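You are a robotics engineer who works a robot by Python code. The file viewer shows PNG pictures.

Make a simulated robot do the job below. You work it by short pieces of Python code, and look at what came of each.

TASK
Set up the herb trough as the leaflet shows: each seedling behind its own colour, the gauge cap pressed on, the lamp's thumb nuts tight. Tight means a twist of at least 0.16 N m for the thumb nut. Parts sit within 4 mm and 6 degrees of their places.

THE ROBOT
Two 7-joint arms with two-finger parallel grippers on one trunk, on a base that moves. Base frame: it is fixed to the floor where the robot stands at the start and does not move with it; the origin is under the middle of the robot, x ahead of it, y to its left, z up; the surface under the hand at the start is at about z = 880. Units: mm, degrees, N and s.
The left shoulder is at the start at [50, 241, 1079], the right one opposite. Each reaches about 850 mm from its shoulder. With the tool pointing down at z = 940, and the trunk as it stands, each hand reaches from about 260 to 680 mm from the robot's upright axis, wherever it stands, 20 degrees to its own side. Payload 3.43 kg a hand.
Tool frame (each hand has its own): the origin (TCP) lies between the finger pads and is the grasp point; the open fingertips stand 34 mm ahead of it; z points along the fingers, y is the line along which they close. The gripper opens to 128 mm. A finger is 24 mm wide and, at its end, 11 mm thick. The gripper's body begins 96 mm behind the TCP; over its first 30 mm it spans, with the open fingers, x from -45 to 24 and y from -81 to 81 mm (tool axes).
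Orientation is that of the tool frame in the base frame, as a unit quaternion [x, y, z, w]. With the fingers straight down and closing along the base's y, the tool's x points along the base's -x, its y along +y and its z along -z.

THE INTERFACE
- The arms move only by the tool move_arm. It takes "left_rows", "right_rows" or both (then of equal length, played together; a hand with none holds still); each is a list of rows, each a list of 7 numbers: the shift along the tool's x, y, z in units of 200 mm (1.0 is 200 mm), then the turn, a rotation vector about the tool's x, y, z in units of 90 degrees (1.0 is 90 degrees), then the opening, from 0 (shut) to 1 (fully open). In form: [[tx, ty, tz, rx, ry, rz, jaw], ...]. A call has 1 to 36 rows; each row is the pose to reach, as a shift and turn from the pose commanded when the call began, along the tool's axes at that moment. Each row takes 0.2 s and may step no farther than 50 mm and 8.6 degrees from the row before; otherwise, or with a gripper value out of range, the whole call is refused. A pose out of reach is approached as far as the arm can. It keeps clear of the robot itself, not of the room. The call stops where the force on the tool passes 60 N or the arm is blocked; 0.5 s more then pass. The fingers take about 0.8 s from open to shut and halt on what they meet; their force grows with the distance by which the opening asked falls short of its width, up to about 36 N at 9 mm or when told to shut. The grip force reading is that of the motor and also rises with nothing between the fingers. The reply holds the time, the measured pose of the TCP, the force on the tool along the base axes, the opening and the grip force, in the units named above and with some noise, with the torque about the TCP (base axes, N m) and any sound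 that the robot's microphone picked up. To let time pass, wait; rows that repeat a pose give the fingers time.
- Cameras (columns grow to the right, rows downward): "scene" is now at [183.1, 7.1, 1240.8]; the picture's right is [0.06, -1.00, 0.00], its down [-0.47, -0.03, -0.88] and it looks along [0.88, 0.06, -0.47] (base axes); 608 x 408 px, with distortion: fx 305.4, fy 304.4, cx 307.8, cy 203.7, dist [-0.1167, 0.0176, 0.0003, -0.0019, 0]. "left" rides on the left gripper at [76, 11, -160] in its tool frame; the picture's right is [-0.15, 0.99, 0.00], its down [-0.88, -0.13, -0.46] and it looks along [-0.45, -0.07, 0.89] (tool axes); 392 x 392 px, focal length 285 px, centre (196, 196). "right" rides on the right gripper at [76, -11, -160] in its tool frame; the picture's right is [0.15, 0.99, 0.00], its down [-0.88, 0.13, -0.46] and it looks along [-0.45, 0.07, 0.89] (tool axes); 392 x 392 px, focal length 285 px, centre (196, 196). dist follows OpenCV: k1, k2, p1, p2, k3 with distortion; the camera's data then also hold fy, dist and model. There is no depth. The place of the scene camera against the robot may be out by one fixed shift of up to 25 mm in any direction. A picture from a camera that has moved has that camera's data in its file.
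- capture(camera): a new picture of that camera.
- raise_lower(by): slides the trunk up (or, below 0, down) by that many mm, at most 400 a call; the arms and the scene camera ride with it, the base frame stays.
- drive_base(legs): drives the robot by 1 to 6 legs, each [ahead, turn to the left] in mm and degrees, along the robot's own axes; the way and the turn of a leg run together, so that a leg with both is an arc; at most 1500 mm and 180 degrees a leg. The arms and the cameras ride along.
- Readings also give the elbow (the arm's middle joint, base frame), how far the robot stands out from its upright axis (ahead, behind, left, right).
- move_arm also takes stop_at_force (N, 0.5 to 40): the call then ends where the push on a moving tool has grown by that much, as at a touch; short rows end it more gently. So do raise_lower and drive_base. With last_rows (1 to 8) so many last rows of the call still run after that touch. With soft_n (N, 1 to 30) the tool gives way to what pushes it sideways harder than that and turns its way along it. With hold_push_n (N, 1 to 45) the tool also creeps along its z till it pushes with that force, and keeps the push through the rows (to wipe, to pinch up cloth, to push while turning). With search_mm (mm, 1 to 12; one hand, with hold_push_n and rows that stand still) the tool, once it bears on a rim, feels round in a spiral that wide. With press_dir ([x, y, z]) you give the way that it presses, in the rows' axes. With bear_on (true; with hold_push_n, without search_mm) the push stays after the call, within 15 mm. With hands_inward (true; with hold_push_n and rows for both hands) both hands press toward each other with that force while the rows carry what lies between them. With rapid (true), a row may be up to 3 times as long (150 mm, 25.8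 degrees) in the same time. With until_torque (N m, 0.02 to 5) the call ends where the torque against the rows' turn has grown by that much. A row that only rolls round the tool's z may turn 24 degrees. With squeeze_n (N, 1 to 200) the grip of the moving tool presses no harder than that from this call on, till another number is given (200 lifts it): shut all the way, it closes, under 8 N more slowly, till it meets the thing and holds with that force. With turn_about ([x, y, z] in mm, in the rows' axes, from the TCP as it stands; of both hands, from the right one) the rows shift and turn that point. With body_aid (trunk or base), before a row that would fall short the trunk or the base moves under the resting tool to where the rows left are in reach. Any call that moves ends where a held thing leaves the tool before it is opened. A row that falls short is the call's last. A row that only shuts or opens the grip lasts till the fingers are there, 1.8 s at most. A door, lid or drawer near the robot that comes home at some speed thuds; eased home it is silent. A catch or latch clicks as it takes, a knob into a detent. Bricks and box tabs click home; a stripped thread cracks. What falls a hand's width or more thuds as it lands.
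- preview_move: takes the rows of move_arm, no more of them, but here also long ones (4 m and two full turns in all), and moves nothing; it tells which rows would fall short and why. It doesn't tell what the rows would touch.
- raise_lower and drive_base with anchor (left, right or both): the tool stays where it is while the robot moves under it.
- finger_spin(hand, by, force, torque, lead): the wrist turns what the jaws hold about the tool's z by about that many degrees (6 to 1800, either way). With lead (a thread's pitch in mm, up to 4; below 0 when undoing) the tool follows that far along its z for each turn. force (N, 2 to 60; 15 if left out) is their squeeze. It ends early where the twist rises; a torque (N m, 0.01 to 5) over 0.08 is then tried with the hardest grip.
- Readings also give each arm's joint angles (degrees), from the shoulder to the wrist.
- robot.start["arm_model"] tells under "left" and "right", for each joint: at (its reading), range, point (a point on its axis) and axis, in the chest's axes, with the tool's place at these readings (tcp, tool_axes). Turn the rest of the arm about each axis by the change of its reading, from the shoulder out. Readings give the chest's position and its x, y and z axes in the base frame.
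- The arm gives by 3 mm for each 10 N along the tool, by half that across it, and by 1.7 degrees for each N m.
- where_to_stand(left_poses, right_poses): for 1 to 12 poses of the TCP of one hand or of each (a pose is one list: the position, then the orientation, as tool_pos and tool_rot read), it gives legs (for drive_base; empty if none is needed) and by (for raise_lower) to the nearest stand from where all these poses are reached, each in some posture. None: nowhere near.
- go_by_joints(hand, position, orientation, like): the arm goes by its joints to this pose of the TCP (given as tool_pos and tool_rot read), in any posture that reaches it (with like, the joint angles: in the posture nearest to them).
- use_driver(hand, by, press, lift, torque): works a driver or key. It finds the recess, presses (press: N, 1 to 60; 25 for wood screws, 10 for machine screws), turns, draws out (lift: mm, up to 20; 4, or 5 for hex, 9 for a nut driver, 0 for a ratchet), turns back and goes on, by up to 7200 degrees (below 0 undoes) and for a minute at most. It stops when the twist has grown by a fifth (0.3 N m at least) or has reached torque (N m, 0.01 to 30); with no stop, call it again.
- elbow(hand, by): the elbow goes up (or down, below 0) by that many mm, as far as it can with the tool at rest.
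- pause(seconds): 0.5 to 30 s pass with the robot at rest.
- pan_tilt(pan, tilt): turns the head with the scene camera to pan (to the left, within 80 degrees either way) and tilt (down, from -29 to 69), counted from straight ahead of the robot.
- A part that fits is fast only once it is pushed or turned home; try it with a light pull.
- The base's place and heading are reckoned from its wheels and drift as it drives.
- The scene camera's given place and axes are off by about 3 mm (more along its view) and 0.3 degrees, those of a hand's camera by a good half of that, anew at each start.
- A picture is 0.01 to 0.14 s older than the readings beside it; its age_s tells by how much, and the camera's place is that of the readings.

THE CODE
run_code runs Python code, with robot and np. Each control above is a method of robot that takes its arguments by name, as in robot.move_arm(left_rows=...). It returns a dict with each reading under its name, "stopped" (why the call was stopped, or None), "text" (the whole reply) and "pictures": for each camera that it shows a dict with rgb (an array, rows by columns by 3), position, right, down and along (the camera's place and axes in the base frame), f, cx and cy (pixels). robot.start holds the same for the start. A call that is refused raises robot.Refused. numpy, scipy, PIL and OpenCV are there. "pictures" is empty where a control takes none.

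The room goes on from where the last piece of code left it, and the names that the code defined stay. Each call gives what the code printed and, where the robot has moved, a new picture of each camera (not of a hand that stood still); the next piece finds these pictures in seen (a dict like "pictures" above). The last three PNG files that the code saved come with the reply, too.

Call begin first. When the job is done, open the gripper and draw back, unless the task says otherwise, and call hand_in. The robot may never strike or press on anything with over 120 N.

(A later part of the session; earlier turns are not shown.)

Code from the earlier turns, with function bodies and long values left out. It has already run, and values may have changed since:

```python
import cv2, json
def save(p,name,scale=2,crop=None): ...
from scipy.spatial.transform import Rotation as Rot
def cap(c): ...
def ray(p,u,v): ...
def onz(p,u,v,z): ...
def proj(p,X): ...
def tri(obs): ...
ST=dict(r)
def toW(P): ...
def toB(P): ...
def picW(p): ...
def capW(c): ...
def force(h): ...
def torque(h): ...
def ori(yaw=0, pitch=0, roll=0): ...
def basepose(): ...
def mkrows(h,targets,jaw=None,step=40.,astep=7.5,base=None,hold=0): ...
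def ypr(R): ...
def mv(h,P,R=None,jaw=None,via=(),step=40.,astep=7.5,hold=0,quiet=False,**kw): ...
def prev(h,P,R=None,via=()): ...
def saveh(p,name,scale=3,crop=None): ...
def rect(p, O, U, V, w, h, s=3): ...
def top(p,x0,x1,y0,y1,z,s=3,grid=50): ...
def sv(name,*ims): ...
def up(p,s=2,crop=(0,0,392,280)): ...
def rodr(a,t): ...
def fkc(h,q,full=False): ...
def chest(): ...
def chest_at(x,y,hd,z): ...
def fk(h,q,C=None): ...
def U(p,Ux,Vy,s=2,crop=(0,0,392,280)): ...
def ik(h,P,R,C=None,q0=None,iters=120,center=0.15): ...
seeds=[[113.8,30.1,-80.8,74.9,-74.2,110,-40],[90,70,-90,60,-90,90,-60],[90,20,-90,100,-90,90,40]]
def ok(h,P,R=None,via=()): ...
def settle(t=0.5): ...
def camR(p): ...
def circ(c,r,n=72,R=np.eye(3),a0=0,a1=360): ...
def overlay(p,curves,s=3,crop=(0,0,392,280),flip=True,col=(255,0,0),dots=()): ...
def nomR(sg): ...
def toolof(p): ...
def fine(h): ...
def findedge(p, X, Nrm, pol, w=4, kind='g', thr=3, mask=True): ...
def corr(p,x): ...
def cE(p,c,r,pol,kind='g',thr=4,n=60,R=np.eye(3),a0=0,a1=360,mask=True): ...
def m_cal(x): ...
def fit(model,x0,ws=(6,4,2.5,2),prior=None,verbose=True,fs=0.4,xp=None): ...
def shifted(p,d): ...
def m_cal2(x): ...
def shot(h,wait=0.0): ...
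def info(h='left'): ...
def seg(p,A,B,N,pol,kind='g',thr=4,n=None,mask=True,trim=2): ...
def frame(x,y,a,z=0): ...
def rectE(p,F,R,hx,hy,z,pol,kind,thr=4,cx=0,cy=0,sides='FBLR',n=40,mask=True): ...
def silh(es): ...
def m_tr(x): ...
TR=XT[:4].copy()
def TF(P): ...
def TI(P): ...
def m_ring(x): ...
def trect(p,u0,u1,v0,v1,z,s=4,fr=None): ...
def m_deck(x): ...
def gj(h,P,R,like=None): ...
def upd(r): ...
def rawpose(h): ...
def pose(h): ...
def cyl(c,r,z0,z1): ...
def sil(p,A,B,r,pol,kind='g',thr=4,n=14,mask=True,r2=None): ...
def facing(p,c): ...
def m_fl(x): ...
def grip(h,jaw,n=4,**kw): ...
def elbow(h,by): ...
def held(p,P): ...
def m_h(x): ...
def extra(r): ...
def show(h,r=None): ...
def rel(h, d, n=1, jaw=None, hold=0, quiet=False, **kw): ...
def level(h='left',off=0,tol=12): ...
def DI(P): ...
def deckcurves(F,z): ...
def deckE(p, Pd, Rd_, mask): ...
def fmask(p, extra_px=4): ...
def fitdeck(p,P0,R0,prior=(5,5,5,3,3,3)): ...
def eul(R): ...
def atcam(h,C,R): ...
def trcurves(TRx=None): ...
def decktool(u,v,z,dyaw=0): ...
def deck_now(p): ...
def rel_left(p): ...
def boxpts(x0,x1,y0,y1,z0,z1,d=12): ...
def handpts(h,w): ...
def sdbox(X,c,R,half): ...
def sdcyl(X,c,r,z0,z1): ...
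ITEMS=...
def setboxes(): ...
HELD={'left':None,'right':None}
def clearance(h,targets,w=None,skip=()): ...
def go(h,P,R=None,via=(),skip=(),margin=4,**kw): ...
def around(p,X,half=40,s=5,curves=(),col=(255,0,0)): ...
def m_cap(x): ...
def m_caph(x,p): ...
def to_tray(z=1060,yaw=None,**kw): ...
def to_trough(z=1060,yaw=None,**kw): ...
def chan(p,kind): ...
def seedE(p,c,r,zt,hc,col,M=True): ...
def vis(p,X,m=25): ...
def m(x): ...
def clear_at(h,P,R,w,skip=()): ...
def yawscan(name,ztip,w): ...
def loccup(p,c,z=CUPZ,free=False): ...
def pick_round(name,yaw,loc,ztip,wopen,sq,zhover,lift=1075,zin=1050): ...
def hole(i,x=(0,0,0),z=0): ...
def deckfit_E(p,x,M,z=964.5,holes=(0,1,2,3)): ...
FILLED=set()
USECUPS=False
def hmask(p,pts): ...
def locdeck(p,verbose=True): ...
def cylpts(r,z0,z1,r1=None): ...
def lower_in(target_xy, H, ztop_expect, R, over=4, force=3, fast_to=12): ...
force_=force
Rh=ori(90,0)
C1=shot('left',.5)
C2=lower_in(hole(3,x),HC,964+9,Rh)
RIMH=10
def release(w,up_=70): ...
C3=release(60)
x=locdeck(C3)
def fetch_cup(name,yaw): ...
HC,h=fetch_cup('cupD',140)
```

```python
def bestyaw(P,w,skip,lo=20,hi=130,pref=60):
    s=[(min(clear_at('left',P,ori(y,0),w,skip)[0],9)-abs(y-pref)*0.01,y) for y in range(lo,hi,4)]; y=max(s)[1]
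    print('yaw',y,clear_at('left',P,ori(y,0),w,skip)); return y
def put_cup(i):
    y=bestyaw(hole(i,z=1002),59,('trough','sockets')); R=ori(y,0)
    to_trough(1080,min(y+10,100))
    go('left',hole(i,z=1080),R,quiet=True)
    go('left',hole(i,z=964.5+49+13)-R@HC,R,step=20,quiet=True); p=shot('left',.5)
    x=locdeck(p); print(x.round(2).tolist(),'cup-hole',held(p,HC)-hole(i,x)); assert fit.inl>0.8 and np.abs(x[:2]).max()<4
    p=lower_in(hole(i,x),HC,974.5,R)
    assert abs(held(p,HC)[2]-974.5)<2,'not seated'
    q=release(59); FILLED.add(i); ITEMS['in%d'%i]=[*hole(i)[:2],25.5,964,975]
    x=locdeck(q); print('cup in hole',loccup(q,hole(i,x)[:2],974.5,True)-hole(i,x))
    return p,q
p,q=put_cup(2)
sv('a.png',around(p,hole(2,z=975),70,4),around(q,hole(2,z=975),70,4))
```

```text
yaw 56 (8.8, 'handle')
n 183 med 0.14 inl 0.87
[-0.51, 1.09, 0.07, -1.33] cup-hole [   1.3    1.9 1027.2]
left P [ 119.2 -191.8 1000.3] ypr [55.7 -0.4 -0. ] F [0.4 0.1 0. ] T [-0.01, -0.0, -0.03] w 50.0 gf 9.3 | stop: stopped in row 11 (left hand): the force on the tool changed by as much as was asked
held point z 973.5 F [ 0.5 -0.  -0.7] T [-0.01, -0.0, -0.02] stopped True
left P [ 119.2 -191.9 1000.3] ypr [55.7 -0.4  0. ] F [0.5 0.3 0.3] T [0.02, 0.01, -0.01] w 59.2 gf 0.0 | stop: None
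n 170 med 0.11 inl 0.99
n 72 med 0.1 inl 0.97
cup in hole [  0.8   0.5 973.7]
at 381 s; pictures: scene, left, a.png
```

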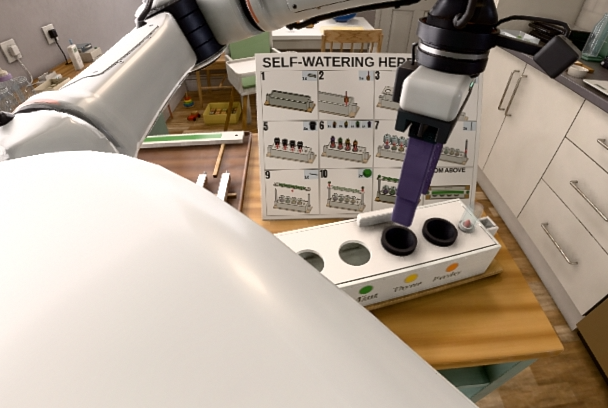

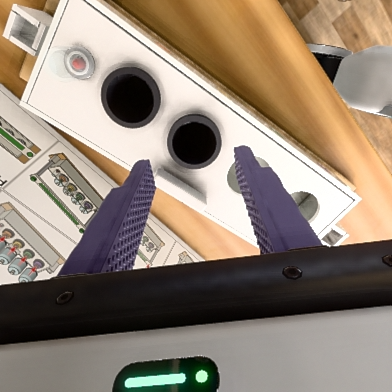

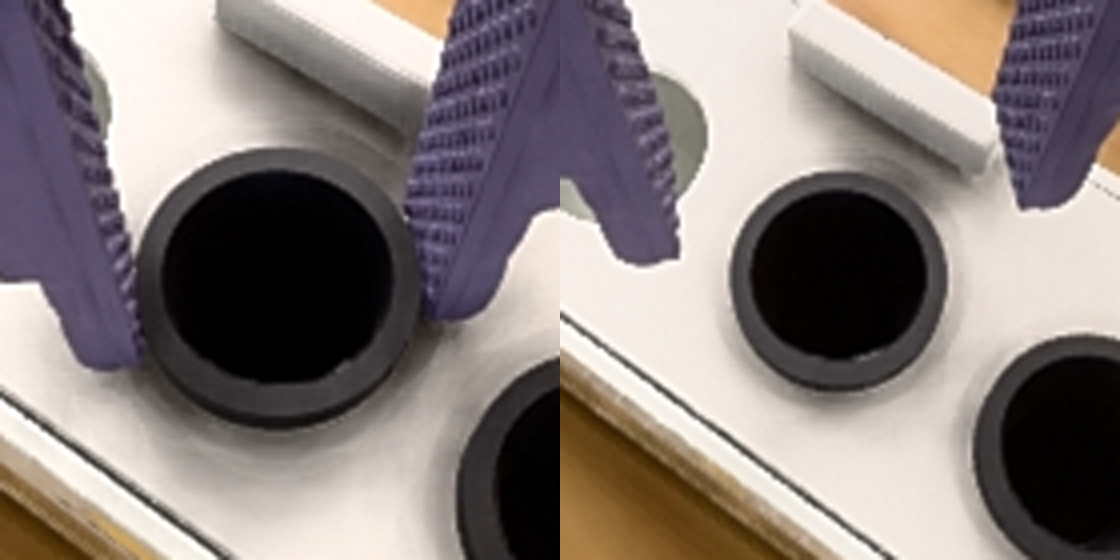

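```python
yawscan('cupC',930,61)
y=bestyaw(np.r_[ITEMS['cupC'][:2],963.5],61,('cupC',),50,140,90)
HC,h=fetch_cup('cupC',y)
p,q=put_cup(1)
sv('a.png',around(h,held(h,HC),70,4),around(p,hole(1,z=975),70,4),around(q,hole(1,z=975),70,4))
```

```text
cupC [(20, 0.9, 'orange'), (35, 2.9, 'orange'), (50, 8.0, 'dome2'), (65, 6.2, 'dome2'), (80, 7.0, 'dome2'), (95, 6.8, 'dome2'), (110, 13.0, 'dome1'), (125, 4.4, 'dome1'), (140, 3.2, 'dome1'), (155, 3.5, 'dome1'), (170, 1.8, 'orange'), (185, 1.6, 'orange')]
yaw 102 (9.4, 'dome2')
n 72 med 0.08 inl 0.96
cupC seen at [289.5 208.5 936.8] shift [ 1.9 -0.3] w 61.0
  q [70.4, 122.9, -73.3, 109.9, -80.3, 86.6, -37.7] elbow [  48.4  388.6 1234.1]
   near {'dome2': 11.0, 'dome1': 19.6}
left P [287.6 209.2 962.2] ypr [101.9  -0.3   0.1] F [-0.4 -0.2  0. ] T [-0.0, 0.02, 0.01] w 61.0 gf 0.0 | stop: None
n 72 med 0.13 inl 0.94
offset in tool [ 0.5  0.6 25.4]
left P [287.5 209.2 962.3] ypr [101.9  -0.3   0.1] F [ 0.1  0.1 -0.1] T [0.01, 0.01, -0.03] w 49.9 gf 10.5 | stop: None
left P [ 288.1  208.5 1076.1] ypr [102.   -0.2   0. ] F [0.6 0.4 0.6] T [0.03, 0.0, -0.02] w 49.9 gf 10.9 | stop: None
n 63 med 0.18 inl 0.9
in hand [ 0.4  0.5 25.5] [ 0.  -0.2 26. ]
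yaw 104 (10.7, 'handle')
n 148 med 0.17 inl 0.93
[1.01, -0.24, -0.2, -0.09] cup-hole [  -1.5   -0.8 1027.2]
left P [ 103.3 -127.2 1000. ] ypr [104.3   0.   -0. ] F [ 0.7  0.7 -0.1] T [0.02, -0.05, 0.01] w 49.9 gf 10.9 | stop: stopped in row 11 (left hand): the force on the tool changed by as much as was asked
held point z 974.2 F [ 0.1  0.8 -0.6] T [-0.02, -0.01, 0.02] stopped True
left P [ 103.2 -127.2 1000. ] ypr [104.3   0.1  -0. ] F [-0.9 -0.1 -0.3] T [-0.03, -0.0, -0.02] w 58.9 gf 0.0 | stop: None
n 152 med 0.13 inl 1.0
n 69 med 0.1 inl 1.0
cup in hole [  0.4  -0.4 975.2]
at 411 s; pictures: scene, left, a.png
```

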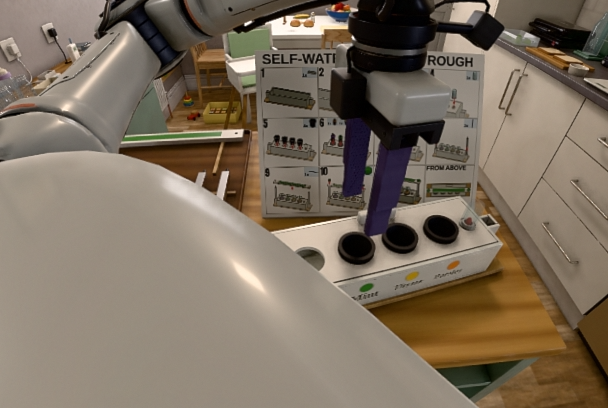

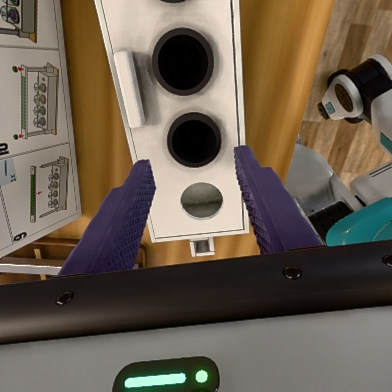

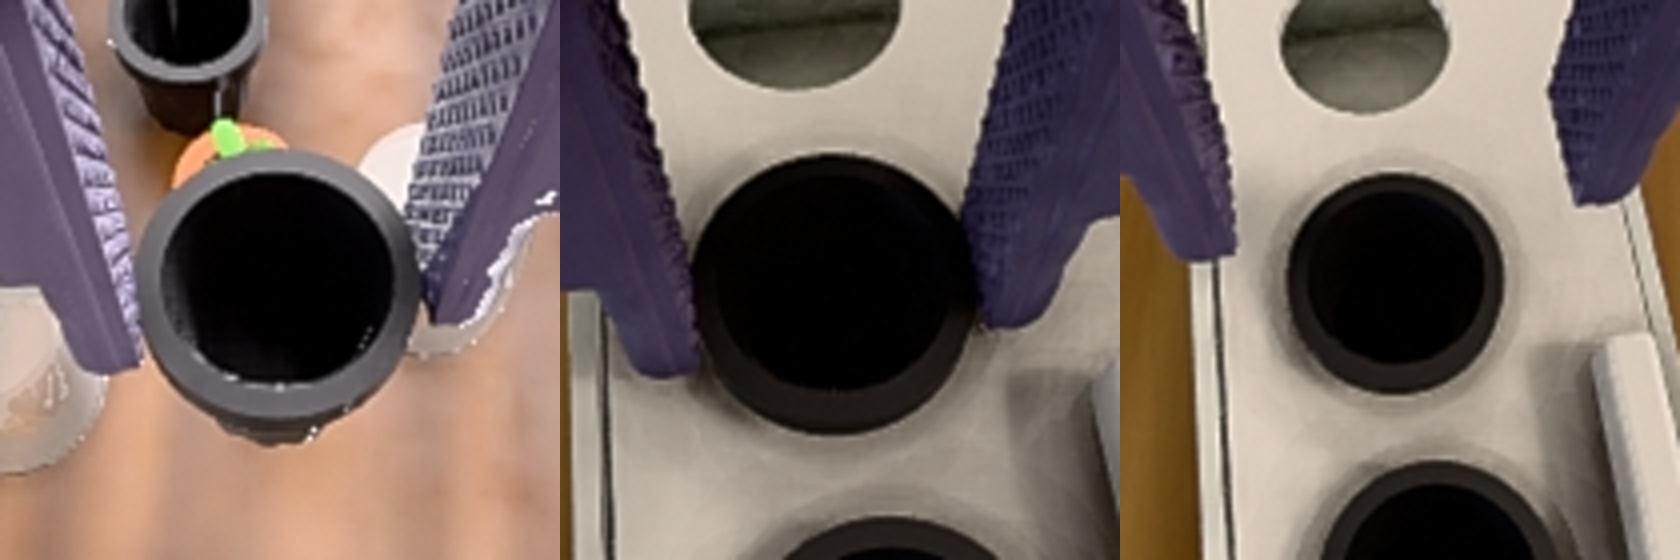

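```python
print(chest()[0],basepose())
y=bestyaw(np.r_[ITEMS['cupA'][:2],963.5],61,('cupA',),48,160,130)
HC,h=fetch_cup('cupA',y)
p,q=put_cup(0)
sv('a.png',around(h,held(h,HC),70,4),around(p,hole(0,z=975),70,4),around(q,hole(0,z=975),70,4)); print(chest()[0]); info()
```

```text
[-301.4   -0.7 1176.1] (np.float64(-299.42111432362987), np.float64(-2.8924552193263353), np.float64(-52.0))
yaw 132 (11.4, 'purple')
n 72 med 0.13 inl 0.99
cupA seen at [252.3 340.6 936.8] shift [-0.5  0.1] w 60.8
  q [77.4, 138.6, -81.3, 104.2, -81.3, 88.1, -29.8] elbow [ -36.   413.2 1229.2]
   near {'purple': 11.0, 'yellow': 13.6}
left P [252.6 341.9 963. ] ypr [132.    0.    0.1] F [ 1.3 -0.8 -0.4] T [0.01, 0.02, 0.01] w 60.8 gf 0.0 | stop: None
n 72 med 0.09 inl 0.99
offset in tool [ 0.5  0.6 26.2]
left P [252.6 341.7 963.2] ypr [132.   -0.    0.1] F [ 0.5  0.1 -0.7] T [-0.01, 0.01, 0.0] w 50.0 gf 9.7 | stop: None
left P [ 252.7  339.8 1076.1] ypr [132.1  -0.   -0. ] F [-0.8 -0.3 -0.5] T [-0.03, -0.01, -0.01] w 50.0 gf 10.6 | stop: None
n 64 med 0.11 inl 0.95
in hand [ 0.4  0.4 26.4] [ 0.4 -0.1 25.9]
yaw 60 (12.9, 'in1')
n 88 med 0.15 inl 0.99
[0.31, 0.59, -0.14, -0.79] cup-hole [  -0.5   -0.6 1025.6]
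left P [  88.3  -59.5 1000.4] ypr [60.1 -0.   0.2] F [0.5 1.2 0.2] T [0.05, -0.0, -0.02] w 50.0 gf 9.6 | stop: stopped in row 11 (left hand): the force on the tool changed by as much as was asked
held point z 974.3 F [-0.8  0.4  0.3] T [0.01, 0.01, 0.0] stopped True
left P [  88.4  -59.5 1000.4] ypr [60.1 -0.   0.2] F [-1.2  1.1 -0.2] T [0.02, -0.03, -0.01] w 59.0 gf 0.0 | stop: None
n 91 med 0.07 inl 1.0
n 72 med 0.14 inl 1.0
cup in hole [ -0.   -0.2 974.2]
[-299.8   -0.5 1192.4]
  q [83.3, 69.3, -54.6, 136.2, -69.6, 111.4, 2.2] elbow [ 220.2  182.1 1188.3]
at 441 s; pictures: scene, left, a.png
```

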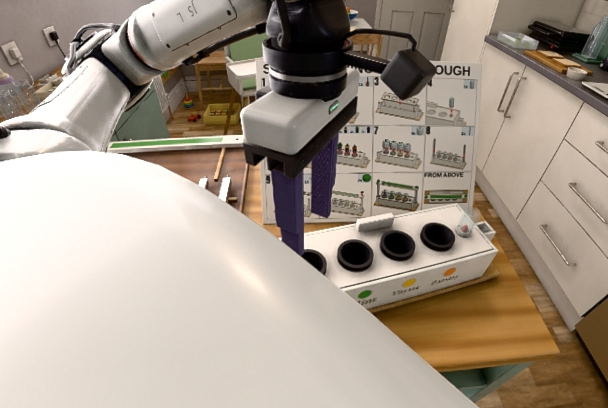

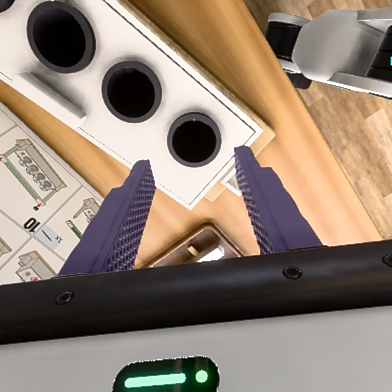

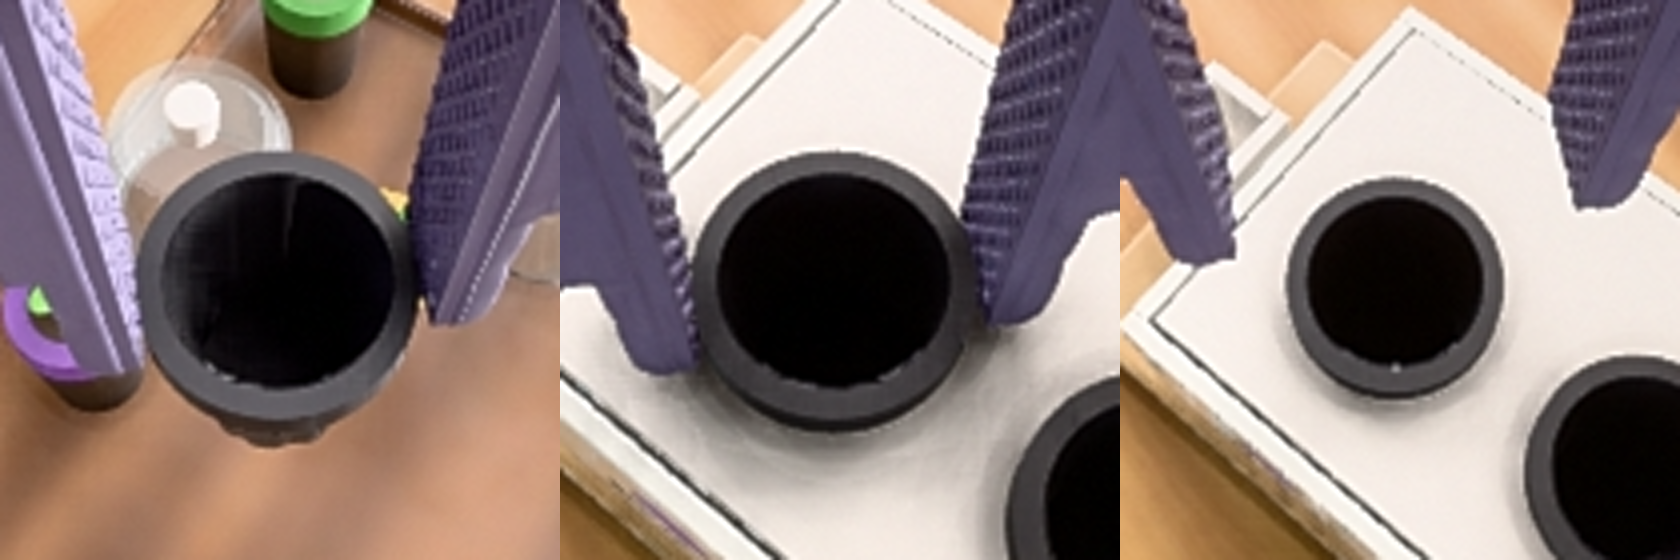

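```python
SZ=947.0
def locseed(p,c,col,z=SZ,free=False):
    M=fmask(p,2); chan(p,col)
    if free: return fit(lambda x:seedE(p,x[:2],18.5,x[2],12,col,M),[*c,z],ws=(3,2,1.5),prior=[5,5,1.5])
    return np.r_[fit(lambda x:seedE(p,x,18.5,z,12,col,M),c,ws=(4,2.5,1.5),prior=[5,5]),z]
def fetch_seed(col,lo=48,hi=160,pref=90):
    y=bestyaw(np.r_[ITEMS[col][:2],939+34],48,(col,),lo,hi,pref)
    to_tray(1085,min(y,110))
    X,g,ps=pick_round(col,y,lambda p,c:locseed(p,c,col),939,48,10,968,zin=1060)
    rel('left',[0,0,12],3,quiet=True); rel('left',[0,0,100],4); h=shot('left',.5)
    H0=g['tool'][1].T@(X-g['tool'][0]); c=held(h,H0); Xh=locseed(h,c[:2],col,c[2]); H1=h['tool'][1].T@(Xh-h['tool'][0]); print('in hand',H0,H1)
    sv('b.png',*[around(p,held(p,[0,0,30]),55,4,[circ(c,18.5),circ(c-[0,0,12],18.5)]) for p,c in zip(ps[1:]+[h],[X,X,Xh])])
    assert np.linalg.norm(H0-H1)<2.5 and 33<h['w']<39
    ITEMS.pop(col); HELD['left']=cylpts(18.5,26,86,14)
    return np.array([H1[0],0,H1[2]]),h
HS,h=fetch_seed('orange')
```

```text
yaw 156 (10.7, 'dome1')
n 46 med 0.41 inl 0.8
orange seen at [274.7 276.7 947. ] shift [ 0.9 -0.9] w 48.4
  q [71.6, 131.8, -76.5, 107.2, -78.4, 86.1, 4.1] elbow [  -0.1  402.4 1257.7]
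   near {'dome1': 9.5, 'dome2': 13.7}
left P [274.5 277.2 973.9] ypr [156.1   0.    0. ] F [0.4 0.  0. ] T [-0.01, 0.01, 0.0] w 48.4 gf 0.0 | stop: None
n 45 med 0.19 inl 0.93
offset in tool [-0.5  0.9 26.9]
left P [275.8 277.4 975. ] ypr [156.1  -0.1   0.1] F [ 0.3  0.8 -0.1] T [0.02, -0.04, -0.03] w 35.3 gf 7.3 | stop: None
left P [ 275.   279.4 1085.7] ypr [156.1   0.    0.1] F [ 1.2  0.2 -0.5] T [0.01, -0.03, 0.0] w 35.3 gf 7.4 | stop: None
n 30 med 0.19 inl 0.9
in hand [-1.6  1.5 28. ] [-0.7  0.  28. ]
at 454 s; pictures: scene, left, b.png
```

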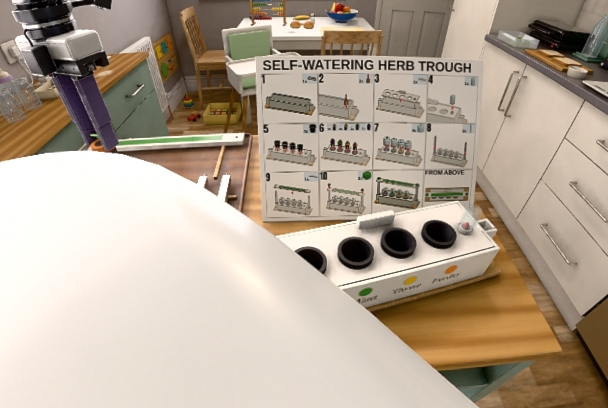

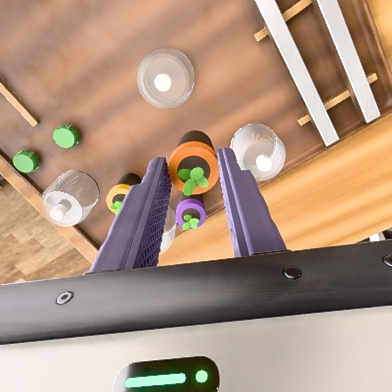

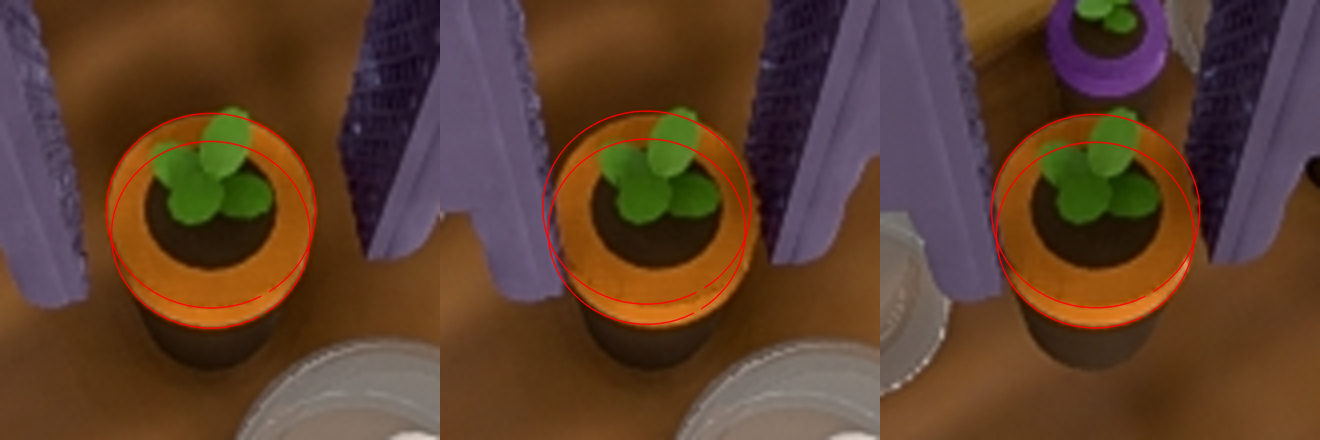

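```python
def loccup_deck(p,c):
    M=fmask(p) if HELD['left'] is None else hmask(p,HELD['left'])
    def mod(x):
        a=facing(p,[*x,974.5])
        return [cE(p,[*x,974.5],20.34,1,'g',2,60,mask=M),cE(p,[*x,974.5],25.3,1,'g',10,30,a0=a+100,a1=a+260,mask=M),cE(p,[*x,964.5],25.3,1,'g',10,30,a0=a-70,a1=a+70,mask=M)]
    return fit(mod,c[:2],ws=(4,2.5,1.5),prior=[5,5])
def put_seed(i,col):
    y=bestyaw(hole(i,z=1014),46,('trough','sockets','in%d'%i),40,130,90); R=ori(y,0)
    to_trough(1095,min(y+10,100))
    go('left',hole(i,z=1095),R,quiet=True)
    go('left',hole(i,z=974.5+60+14)-R@HS,R,step=20,quiet=True); p=shot('left',.5)
    c=loccup_deck(p,hole(i)); print('cup-nominal',c-hole(i)[:2],'seed-cup',held(p,HS)[:2]-c); assert fit.inl>0.7 and np.abs(c-hole(i)[:2]).max()<4
    p2=lower_in(c,HS,SEEDTOP,R,over=6)
    sv('a.png',around(p,hole(i,z=975),60,4,[circ([*c,974.5],20.34)]),around(p2,hole(i,z=975),60,4),around(shot('scene'),hole(i,z=985),30,8))
    return p2
SEEDTOP=987
p=put_seed(3,'orange')
```

```text
yaw 92 (26.3, 'gcap')
n 59 med 0.12 inl 1.0
cup-nominal [ 1.5 -0.1] seed-cup [-0.2 -3.2]
left P [ 133.1 -259.2 1013.3] ypr [91.6 -0.7 -0.1] F [-0.3 -0.1 -0.3] T [0.0, -0.01, 0.0] w 35.5 gf 7.1 | stop: stopped in row 11 (left hand): the force on the tool changed by as much as was asked
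held point z 985.3 F [-0.1 -0.  -0.9] T [-0.03, -0.03, -0.02] stopped True
at 471 s; pictures: scene, left, a.png
```

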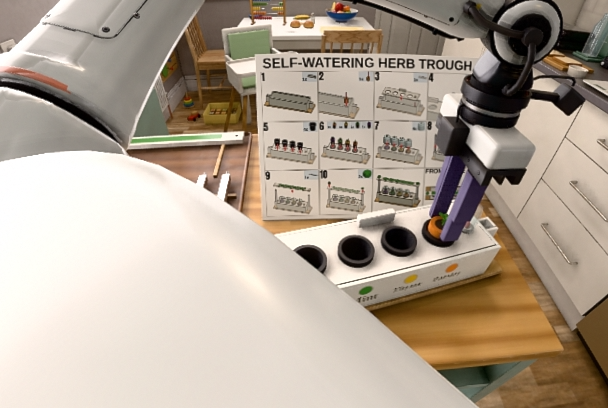

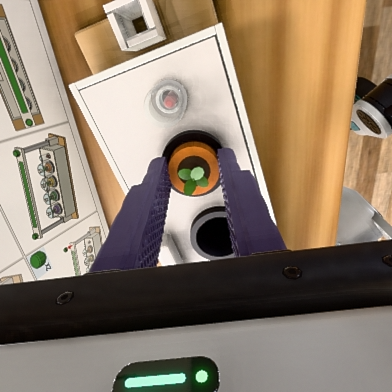

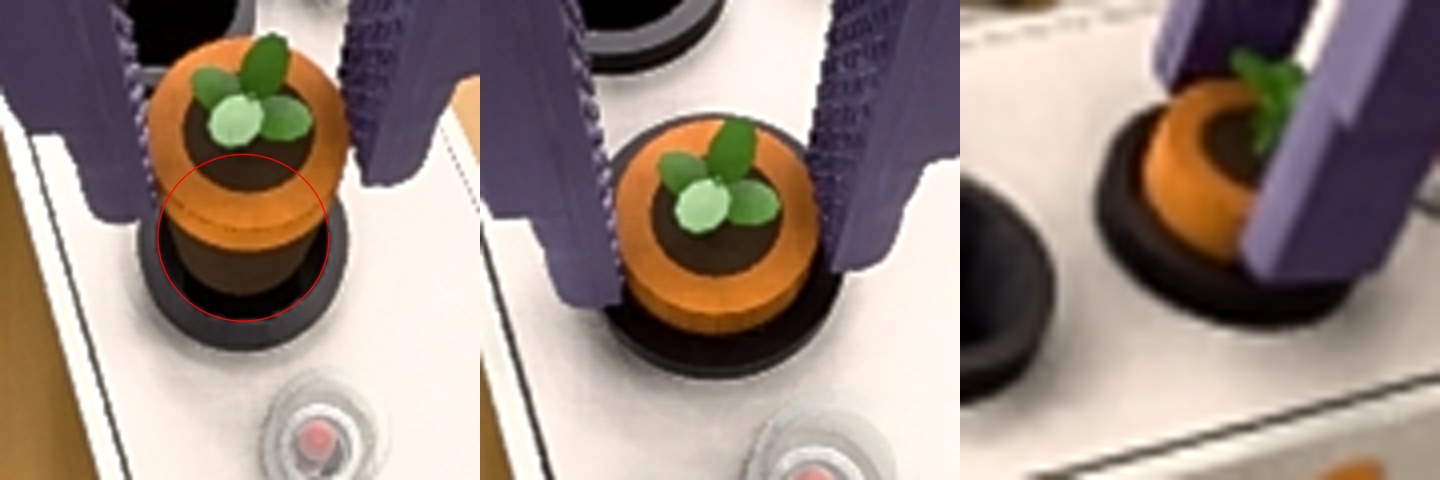

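```python
SEEDTOP=986
def done_seed(i,col):
    q=release(46); ITEMS['in%d'%i]=[*hole(i)[:2],25.5,964,975]; ITEMS['s%d'%i]=[*hole(i)[:2],19,964,1005]
    c=loccup_deck(q,hole(i)); s=locseed(q,c,col,SEEDTOP,True); print('seed-cup',s[:2]-c,'z',s[2]); info()
    return around(q,hole(i,z=975),60,4,[circ([*c,974.5],25.3),circ(s,18.5)])
im=done_seed(3,'orange'); sv('a.png',im); print(chest()[0])
```

```text
left P [ 133.2 -259.3 1013.2] ypr [91.6 -0.7 -0.1] F [-0.8  0.3  0.5] T [-0.04, -0.02, 0.01] w 46.3 gf 0.1 | stop: None
n 105 med 0.33 inl 0.75
n 48 med 0.34 inl 0.71
seed-cup [-0.1  0.2] z 986.7279157982939
  q [-50.7, 145.9, 59.9, 94.0, -58.7, 82.8, 13.1] elbow [ 175.4   37.7 1344.4]
[-300.2   -1.9 1183.9]
at 474 s; pictures: scene, left, a.png
```

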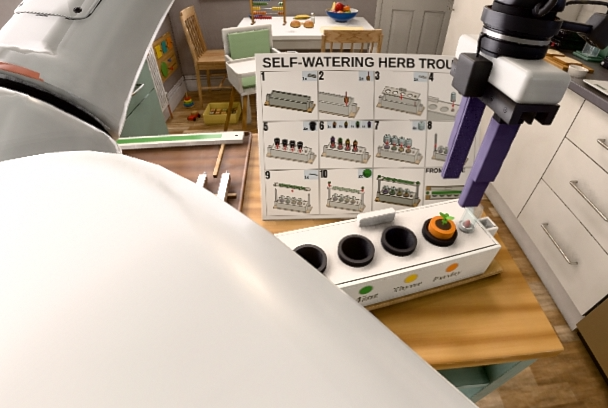

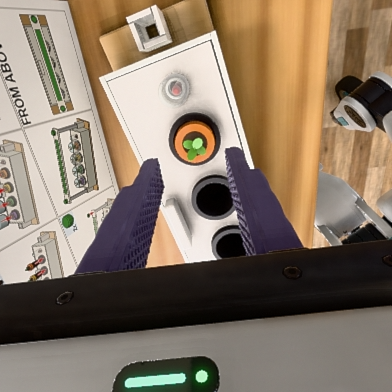

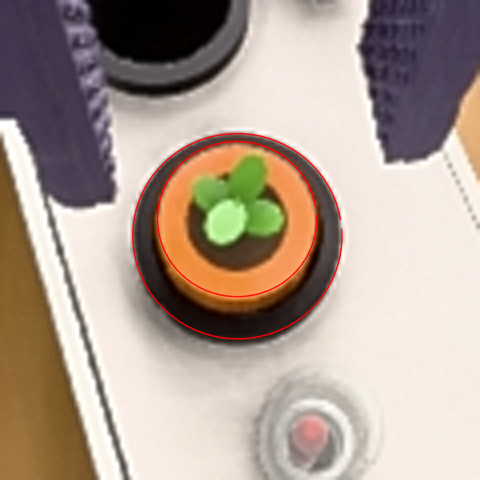

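```python
go('left',[190,-130,1085],ori(92,0),quiet=True); info()
elbow('left',60)
go('left',[215,20,1085],ori(92,0),quiet=True); info()
go('left',[250,160,1085],ori(92,0),quiet=True); info()
r=upd(robot.raise_lower(by=float(1218-chest()[0][2]),anchor='left')); extra(r); show('left',r); print(chest()[0]); info()
```

```text
q [-39.2, 121.0, 53.2, 109.9, -64.9, 90.1, 6.7] elbow [ 195.9  173.4 1310. ]
  q [-24.2, 131.8, 30.9, 109.4, -54.4, 78.4, 0.1] elbow [ 160.3  162.4 1369.2]
  q [22.9, 113.8, -9.7, 119.8, -63.6, 91.1, -12.9] elbow [ 124.5  305.2 1298.5]
  q [50.8, 129.6, -46.3, 115.2, -63.9, 89.9, -41.3] elbow [  32.3  366.9 1316.2]
left P [ 249.5  160.6 1085.4] ypr [91.6  0.5  0.1] F [ 0.7 -0.1  1.1] T [0.02, 0.01, -0.01] w 46.3 gf 0.1 | stop: None
[-301.3   -1.2 1214.4]
  q [51.2, 129.0, -51.1, 117.7, -66.6, 85.6, -40.4] elbow [  32.9  369.8 1334.2]
at 481 s; pictures: scene, right, left
```

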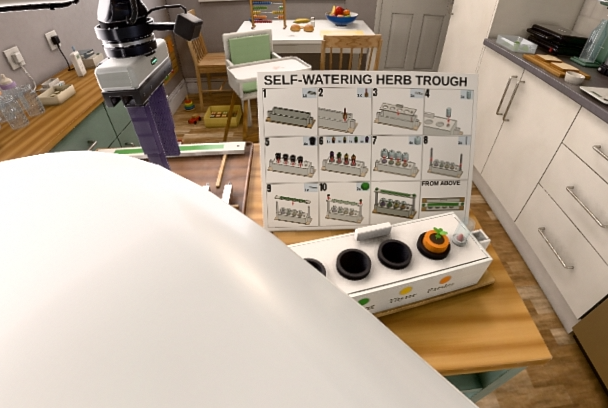

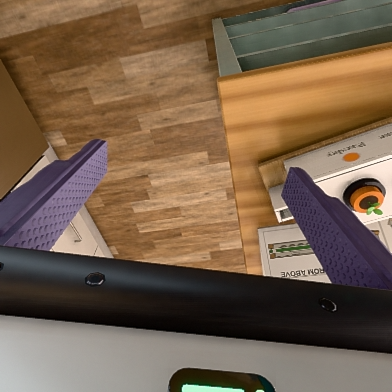

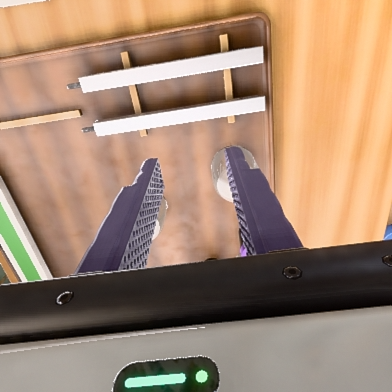

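```python
def trunk(z=1215,tol=12):
    d=z-chest()[0][2]
    if abs(d)>tol: r=upd(robot.raise_lower(by=float(d),anchor='left')); extra(r)
def to_tray(z=1060,yaw=None,**kw):
    R=None if yaw is None else ori(yaw,0)
    P=pose('left')[0]
    if P[1]>100: return
    z=max(z,P[2]) if P[2]<1110 else z
    if ST['left_joint angles'][0]<40:
        go('left',[190,-130,z],R,quiet=True,**kw); elbow('left',60)
        go('left',[215,20,z],None,quiet=True,**kw); go('left',[250,160,z],None,quiet=True,**kw); return
    trunk(); level(); go('left',[195,-40,z],R,quiet=True,**kw)
    level(); go('left',[235,110,min(z,1070)],None,quiet=True,via=[([200,30,min(z,1070)],None)],**kw)
def to_trough(z=1060,yaw=None,**kw):
    R=None if yaw is None else ori(yaw,0); zl=min(z,1066)
    go('left',[245,130,zl+5],R,quiet=True,**kw); trunk(); level()
    go('left',[215,30,zl],None,quiet=True,**kw); level(tol=6)
    go('left',[205,-40,z],None,quiet=True,**kw); info()
HS,h=fetch_seed('yellow')
p=put_seed(2,'yellow')
```

```text
yaw 156 (5.2, 'dome3')
n 45 med 0.13 inl 0.96
yellow seen at [249.6 398.8 947. ] shift [0.8 1.3] w 48.7
  q [59.7, 141.3, -88.8, 96.5, -68.3, 69.8, -20.3] elbow [ -35.6  393.2 1334.1]
   near {'dome3': 3.8, 'dome4': 19.9}
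left P [247.6 398.1 973.4] ypr [156.1   0.2   0.1] F [-0.6  0.2  0.3] T [0.02, 0.04, 0.01] w 48.7 gf 0.0 | stop: None
n 42 med 0.25 inl 0.95
offset in tool [-0.3  0.3 26.4]
left P [247.5 397.9 973.4] ypr [156.1   0.2   0.1] F [-0.1 -0.7 -0.1] T [0.04, -0.01, 0.0] w 35.5 gf 7.7 | stop: None
left P [ 248.4  396.3 1086.1] ypr [156.    0.2   0.1] F [-0.8 -0.4  0. ] T [-0.02, 0.02, -0.01] w 35.5 gf 7.4 | stop: None
n 28 med 0.17 inl 1.0
in hand [-0.2  0.  26.4] [-0.3 -0.4 26.4]
yaw 56 (9.4, 'handle')
  q [86.4, 80.6, -63.9, 119.7, -78.9, 109.8, -21.0] elbow [ 201.2  240.5 1221.7]
n 61 med 0.12 inl 1.0
cup-nominal [1.5 0.3] seed-cup [-2.3 -0.4]
left P [ 120.3 -192.3 1012.7] ypr [56.  -0.2  0. ] F [ 0.5  0.4 -0.4] T [0.02, 0.0, -0.01] w 35.5 gf 6.6 | stop: stopped in row 10 (left hand): the force on the tool changed by as much as was asked
held point z 986.3 F [-0.4 -0.1  0.1] T [0.0, -0.04, 0.01] stopped True
at 507 s; pictures: scene, left, b.png, a.png
```

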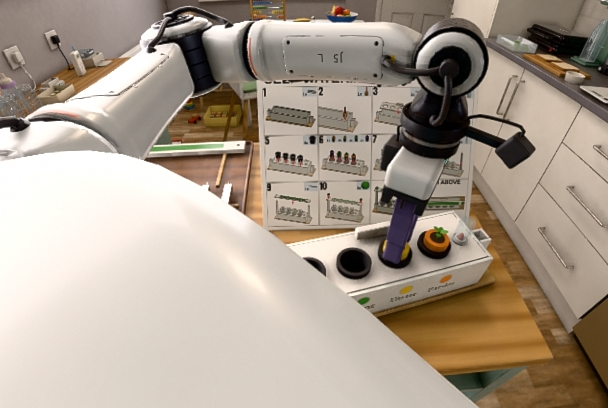

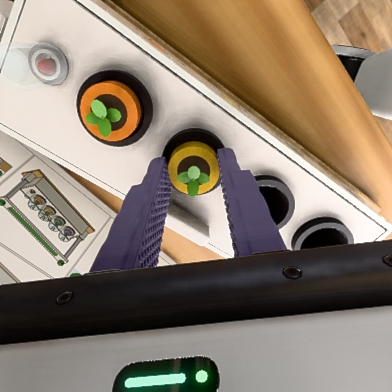

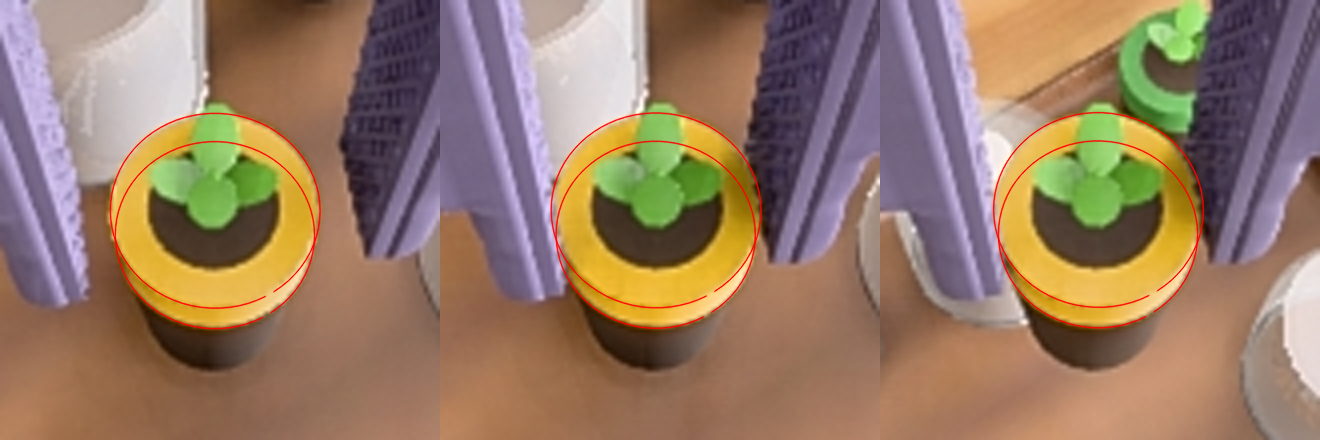

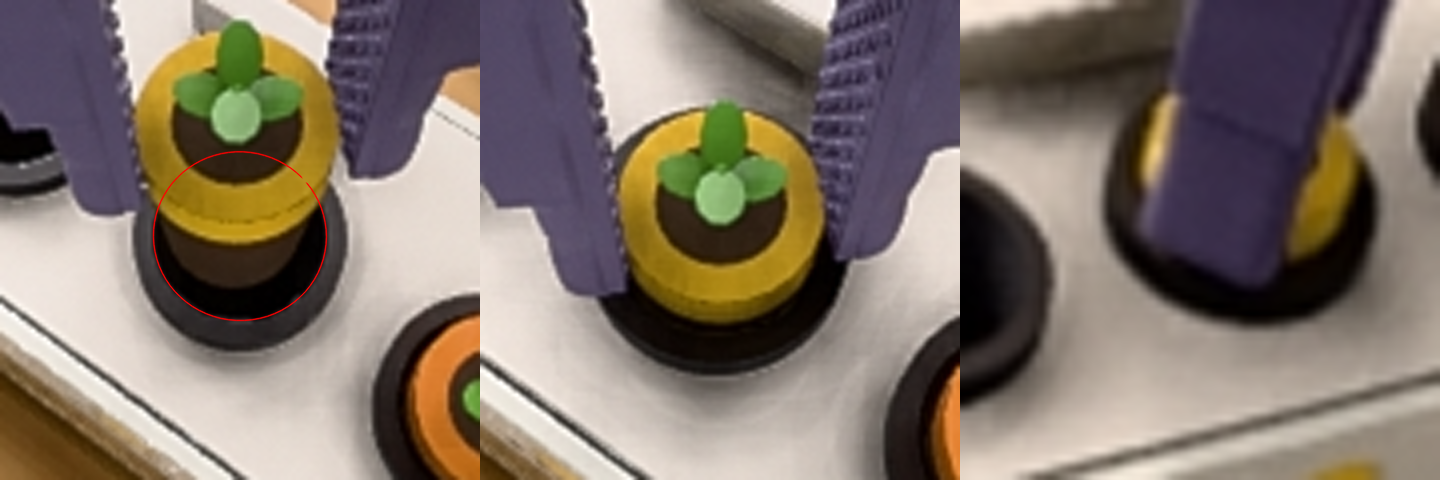

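```python
im=done_seed(2,'yellow'); sv('c.png',im)
HS,h=fetch_seed('green',70,160,95)
p=put_seed(1,'green')
```

```text
left P [ 120.3 -192.4 1012.7] ypr [56.  -0.2  0. ] F [-0.2 -0.5 -0.3] T [-0.01, -0.01, 0.01] w 45.6 gf 0.0 | stop: None
n 110 med 0.21 inl 0.88
n 39 med 0.22 inl 0.92
seed-cup [0.5 0.4] z 986.4590735279912
  q [98.3, 49.9, -79.7, 111.2, -78.7, 103.3, -8.8] elbow [ 228.8   79.7 1244.5]
yaw 94 (23.0, 'dome3')
Traceback (most recent call last):
  File "code82", line 3, in <module>
    HS,h=fetch_seed('green',70,160,95)
         ~~~~~~~~~~^^^^^^^^^^^^^^^^^^^
  File "code77", line 10, in fetch_seed
    X,g,ps=pick_round(col,y,lambda p,c:locseed(p,c,col),939,48,10,968,zin=1060)
           ~~~~~~~~~~^^^^^^^^^^^^^^^^^^^^^^^^^^^^^^^^^^^^^^^^^^^^^^^^^^^^^^^^^^
  File "code70", line 11, in pick_round
    go('left',np.r_[c,zhover+34],R,quiet=True,step=20,hold=1,margin=1)
    ~~^^^^^^^^^^^^^^^^^^^^^^^^^^^^^^^^^^^^^^^^^^^^^^^^^^^^^^^^^^^^^^^^
  File "code57", line 52, in go
    if not g: raise RuntimeError('not in reach: '+t)
              ^^^^^^^^^^^^^^^^^^^^^^^^^^^^^^^^^^^^^^
RuntimeError: not in reach: left hand would fall short: row 2 (row 2: joint 2, 6 at its end (1 is at the shoulder); short by 29.0 mm and 0.0 degrees; another posture of the arm reaches the last pose; with body_aid the robot looks for a place from which the rows are in reach)
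at 518 s; pictures: scene, left, c.png
```

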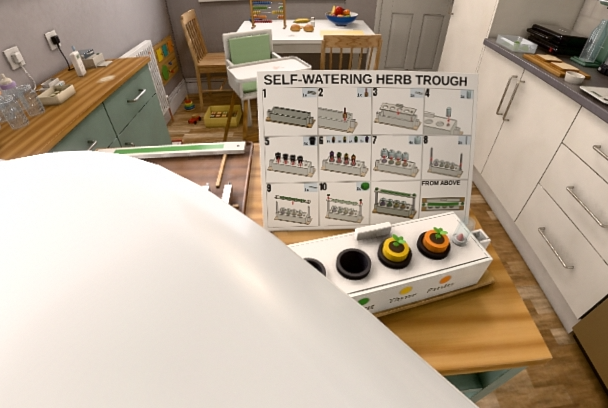

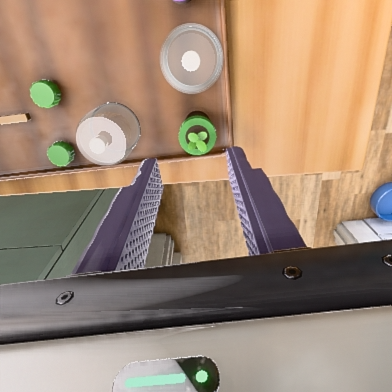

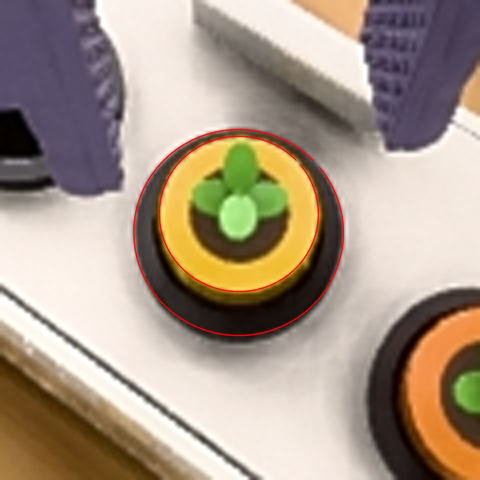

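```python
info(); print(chest()[0])
tasks=[('green',[184,470,973],ori(94)),('greenhi',[184,470,1085],ori(94)),('purple',[188,339,973],ori(94)),('dome4',[185,403,975],ori(94)),('dome3',[280,467,975],ori(94)),('dome2',[205,232,975],ori(94)),('nut1',[348,488,925],ori(90)),
('h4',hole(3,z=1130),ori(60)),('h4lo',hole(3,z=1050),ori(60)),('h1',hole(0,z=1130),ori(60)),('h1lo',hole(0,z=1010),ori(60))]
for hd in(-52,-35,-28):
    C=chest_at(-300,0,hd,1215); print(hd,'shoulder',C[0]+C[1]@[50,241,0])
    for n,P,R in tasks:
        b=min((ik('left',P,R,C,s,60) for s in seeds),key=lambda t:(t[1]>1)*t[1]-t[2]*0.01)
        print(f'  {n:8s} err {b[1]:5.1f} margin {b[2]:5.1f}',b[0].round(0),'elbow',b[3].round(0))
```

```text
q [99.9, 146.6, -71.5, 90.7, -98.7, 113.8, -93.4] elbow [ -82.6  418.1 1179.7]
[-301.3   -1.1 1214.2]
-52 shoulder [ -79.3  109.  1215. ]
  green    err  31.2 margin   0.0 [  64.  147. -101.   94.  -67.   66.  -97.] elbow [ -72.  401. 1321.]
  greenhi  err  35.1 margin   0.0 [ 86. 147. -72.  90. -86. 105. -92.] elbow [ -86.  419. 1240.]
  purple   err  27.3 margin   0.0 [ 70. 147. -92. 117. -80.  72. -68.] elbow [ -77.  408. 1298.]
  dome4    err  49.6 margin   0.0 [ 65. 147. -96. 107. -73.  67. -83.] elbow [ -72.  402. 1319.]
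  dome3    err   0.0 margin  13.4 [ 77. 134. -93.  75. -78.  80. -94.] elbow [ -11.  409. 1260.]
  dome2    err   0.0 margin   9.8 [ 78. 137. -88. 127. -86.  81. -45.] elbow [ -30.  413. 1259.]
  nut1     err   0.0 margin  30.8 [  86.  116. -104.   48.  -77.   78. -108.] elbow [  73.  380. 1218.]
  h4       err   0.0 margin  21.6 [ 120.   37. -104.   92.  -66.   93.  -15.] elbow [ 195.   34. 1340.]
  h4lo     err   0.0 margin  26.5 [ 108.   39. -101.   98.  -76.   89.  -11.] elbow [ 212.   31. 1289.]
  h1       err   0.0 margin  11.5 [126.  70. -94. 133. -60. 103.  -2.] elbow [ 207.  204. 1288.]
  h1lo     err   0.0 margin   2.8 [ 98.  75. -91. 141. -83.  93.  -2.] elbow [ 213.  213. 1229.]
-35 shoulder [-120.8  168.7 1215. ]
  green    err   0.0 margin  19.1 [ 80. 128. -89.  99. -85.  83. -81.] elbow [-114.  478. 1246.]
  greenhi  err   0.0 margin  15.7 [ 63. 131. -66.  95. -72.  91. -83.] elbow [-116.  465. 1309.]
  purple   err   0.0 margin  25.8 [ 79. 121. -86. 117. -87.  83. -55.] elbow [ -78.  475. 1243.]
  dome4    err   0.0 margin  20.9 [ 79. 126. -87. 109. -86.  83. -68.] elbow [-104.  477. 1248.]
  dome3    err   0.0 margin  31.2 [ 74. 110. -83.  78. -83.  84. -83.] elbow [ -19.  461. 1241.]
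  dome2    err   0.0 margin  22.2 [ 83. 105. -85. 122. -89.  87. -35.] elbow [   3.  454. 1224.]
  nut1     err   0.0 margin  36.0 [ 74.  93. -89.  50. -80.  79. -99.] elbow [  60.  422. 1215.]
  h4       err   0.0 margin  22.9 [ 116.   11. -102.   71.  -64.   92.  -27.] elbow [ 130.   41. 1346.]
  h4lo     err   0.0 margin  27.8 [ 106.   13. -100.   77.  -74.   87.  -23.] elbow [ 151.   41. 1295.]
  h1       err   0.0 margin  22.2 [124.  46. -99. 119. -62.  93. -14.] elbow [ 156.  232. 1342.]
  h1lo     err   0.0 margin  17.9 [102.  49. -97. 126. -82.  87.  -8.] elbow [ 182.  225. 1259.]
-28 shoulder [-142.7  189.3 1215. ]
  green    err   0.0 margin  30.3 [ 81. 117. -87.  98. -87.  85. -77.] elbow [-114.  498. 1236.]
  greenhi  err   0.0 margin  23.0 [ 56. 121. -57.  95. -73.  92. -79.] elbow [-116.  486. 1305.]
  purple   err   0.0 margin  29.3 [ 77. 109. -82. 115. -88.  85. -52.] elbow [ -70.  491. 1236.]
  dome4    err   0.0 margin  32.5 [ 74. 114. -81. 108. -85.  83. -64.] elbow [ -99.  495. 1249.]
  dome3    err   0.0 margin  27.4 [ 79.  99. -82.  76. -88.  88. -81.] elbow [ -20.  475. 1223.]
  dome2    err   0.0 margin  26.0 [ 83.  92. -84. 118. -90.  89. -33.] elbow [   9.  460. 1216.]
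  nut1     err   0.0 margin  34.0 [ 83.  82. -94.  46. -83.  81. -98.] elbow [  57.  427. 1205.]
  h4       err   0.0 margin  21.8 [ 115.   -0. -101.   60.  -63.   93.  -33.] elbow [  98.   38. 1340.]
  h4lo     err   0.0 margin  25.3 [104.   2. -98.  67. -74.  89. -29.] elbow [ 121.   41. 1287.]
  h1       err   0.0 margin  24.4 [123.  37. -99. 112. -62.  91. -18.] elbow [ 132.  237. 1353.]
  h1lo     err   0.0 margin  24.5 [102.  39. -98. 120. -82.  85. -12.] elbow [ 161.  231. 1267.]
at 518 s; pictures: none, as the robot has not moved
```

```python
a0=shot('left'); g0=locseed(a0,np.array(ITEMS['green'][:2]),'green'); print(g0)
go('right',[-210,-490,1140],ori(-50,0)); info('right')
r=upd(robot.drive_base(legs=[[0,20]],anchor='left')); print(r['stopped']); extra(r); print(basepose(),chest()[0]); show('left'); info()
upd(robot.pan_tilt(pan=28,tilt=42))
a1=shot('left',.5); g1=locseed(a1,g0[:2],'green'); print(g1)
sv('a.png',*[around(p,g0,60,4,[circ(g0,18.5)]) for p in(a0,a1)])
```

```text
n 48 med 0.2 inl 1.0
[184.7 470.5 947. ]
right P [-210.4 -489.7 1140.3] ypr [-50.2   0.    0.1] F [-0.1 -0.9  0. ] T [-0.01, 0.03, 0.0] w 128.0 gf 0.0 | stop: None
  q [125.3, 45.8, -106.6, 99.5, -64.8, 95.3, -130.5] elbow [-504.2 -466.3 1341. ]
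None
(np.float64(-300.6895350262615), np.float64(2.594903792177792), np.float64(-31.69999999999999)) [-300.8   -1.  1211.1]
left P [ 185.7  471.3 1058.6] ypr [94.3  0.1 -0. ] F [-0.3 -0.1 -0.4] T [-0.01, 0.01, 0.05] w 48.6 gf 0.1 | stop: None
  q [100.2, 119.3, -78.6, 95.4, -93.5, 110.7, -78.8] elbow [ -96.6  485.2 1190.2]
n 48 med 0.3 inl 1.0
[183.4 469.9 947. ]
at 526 s; pictures: scene, right, a.png
```

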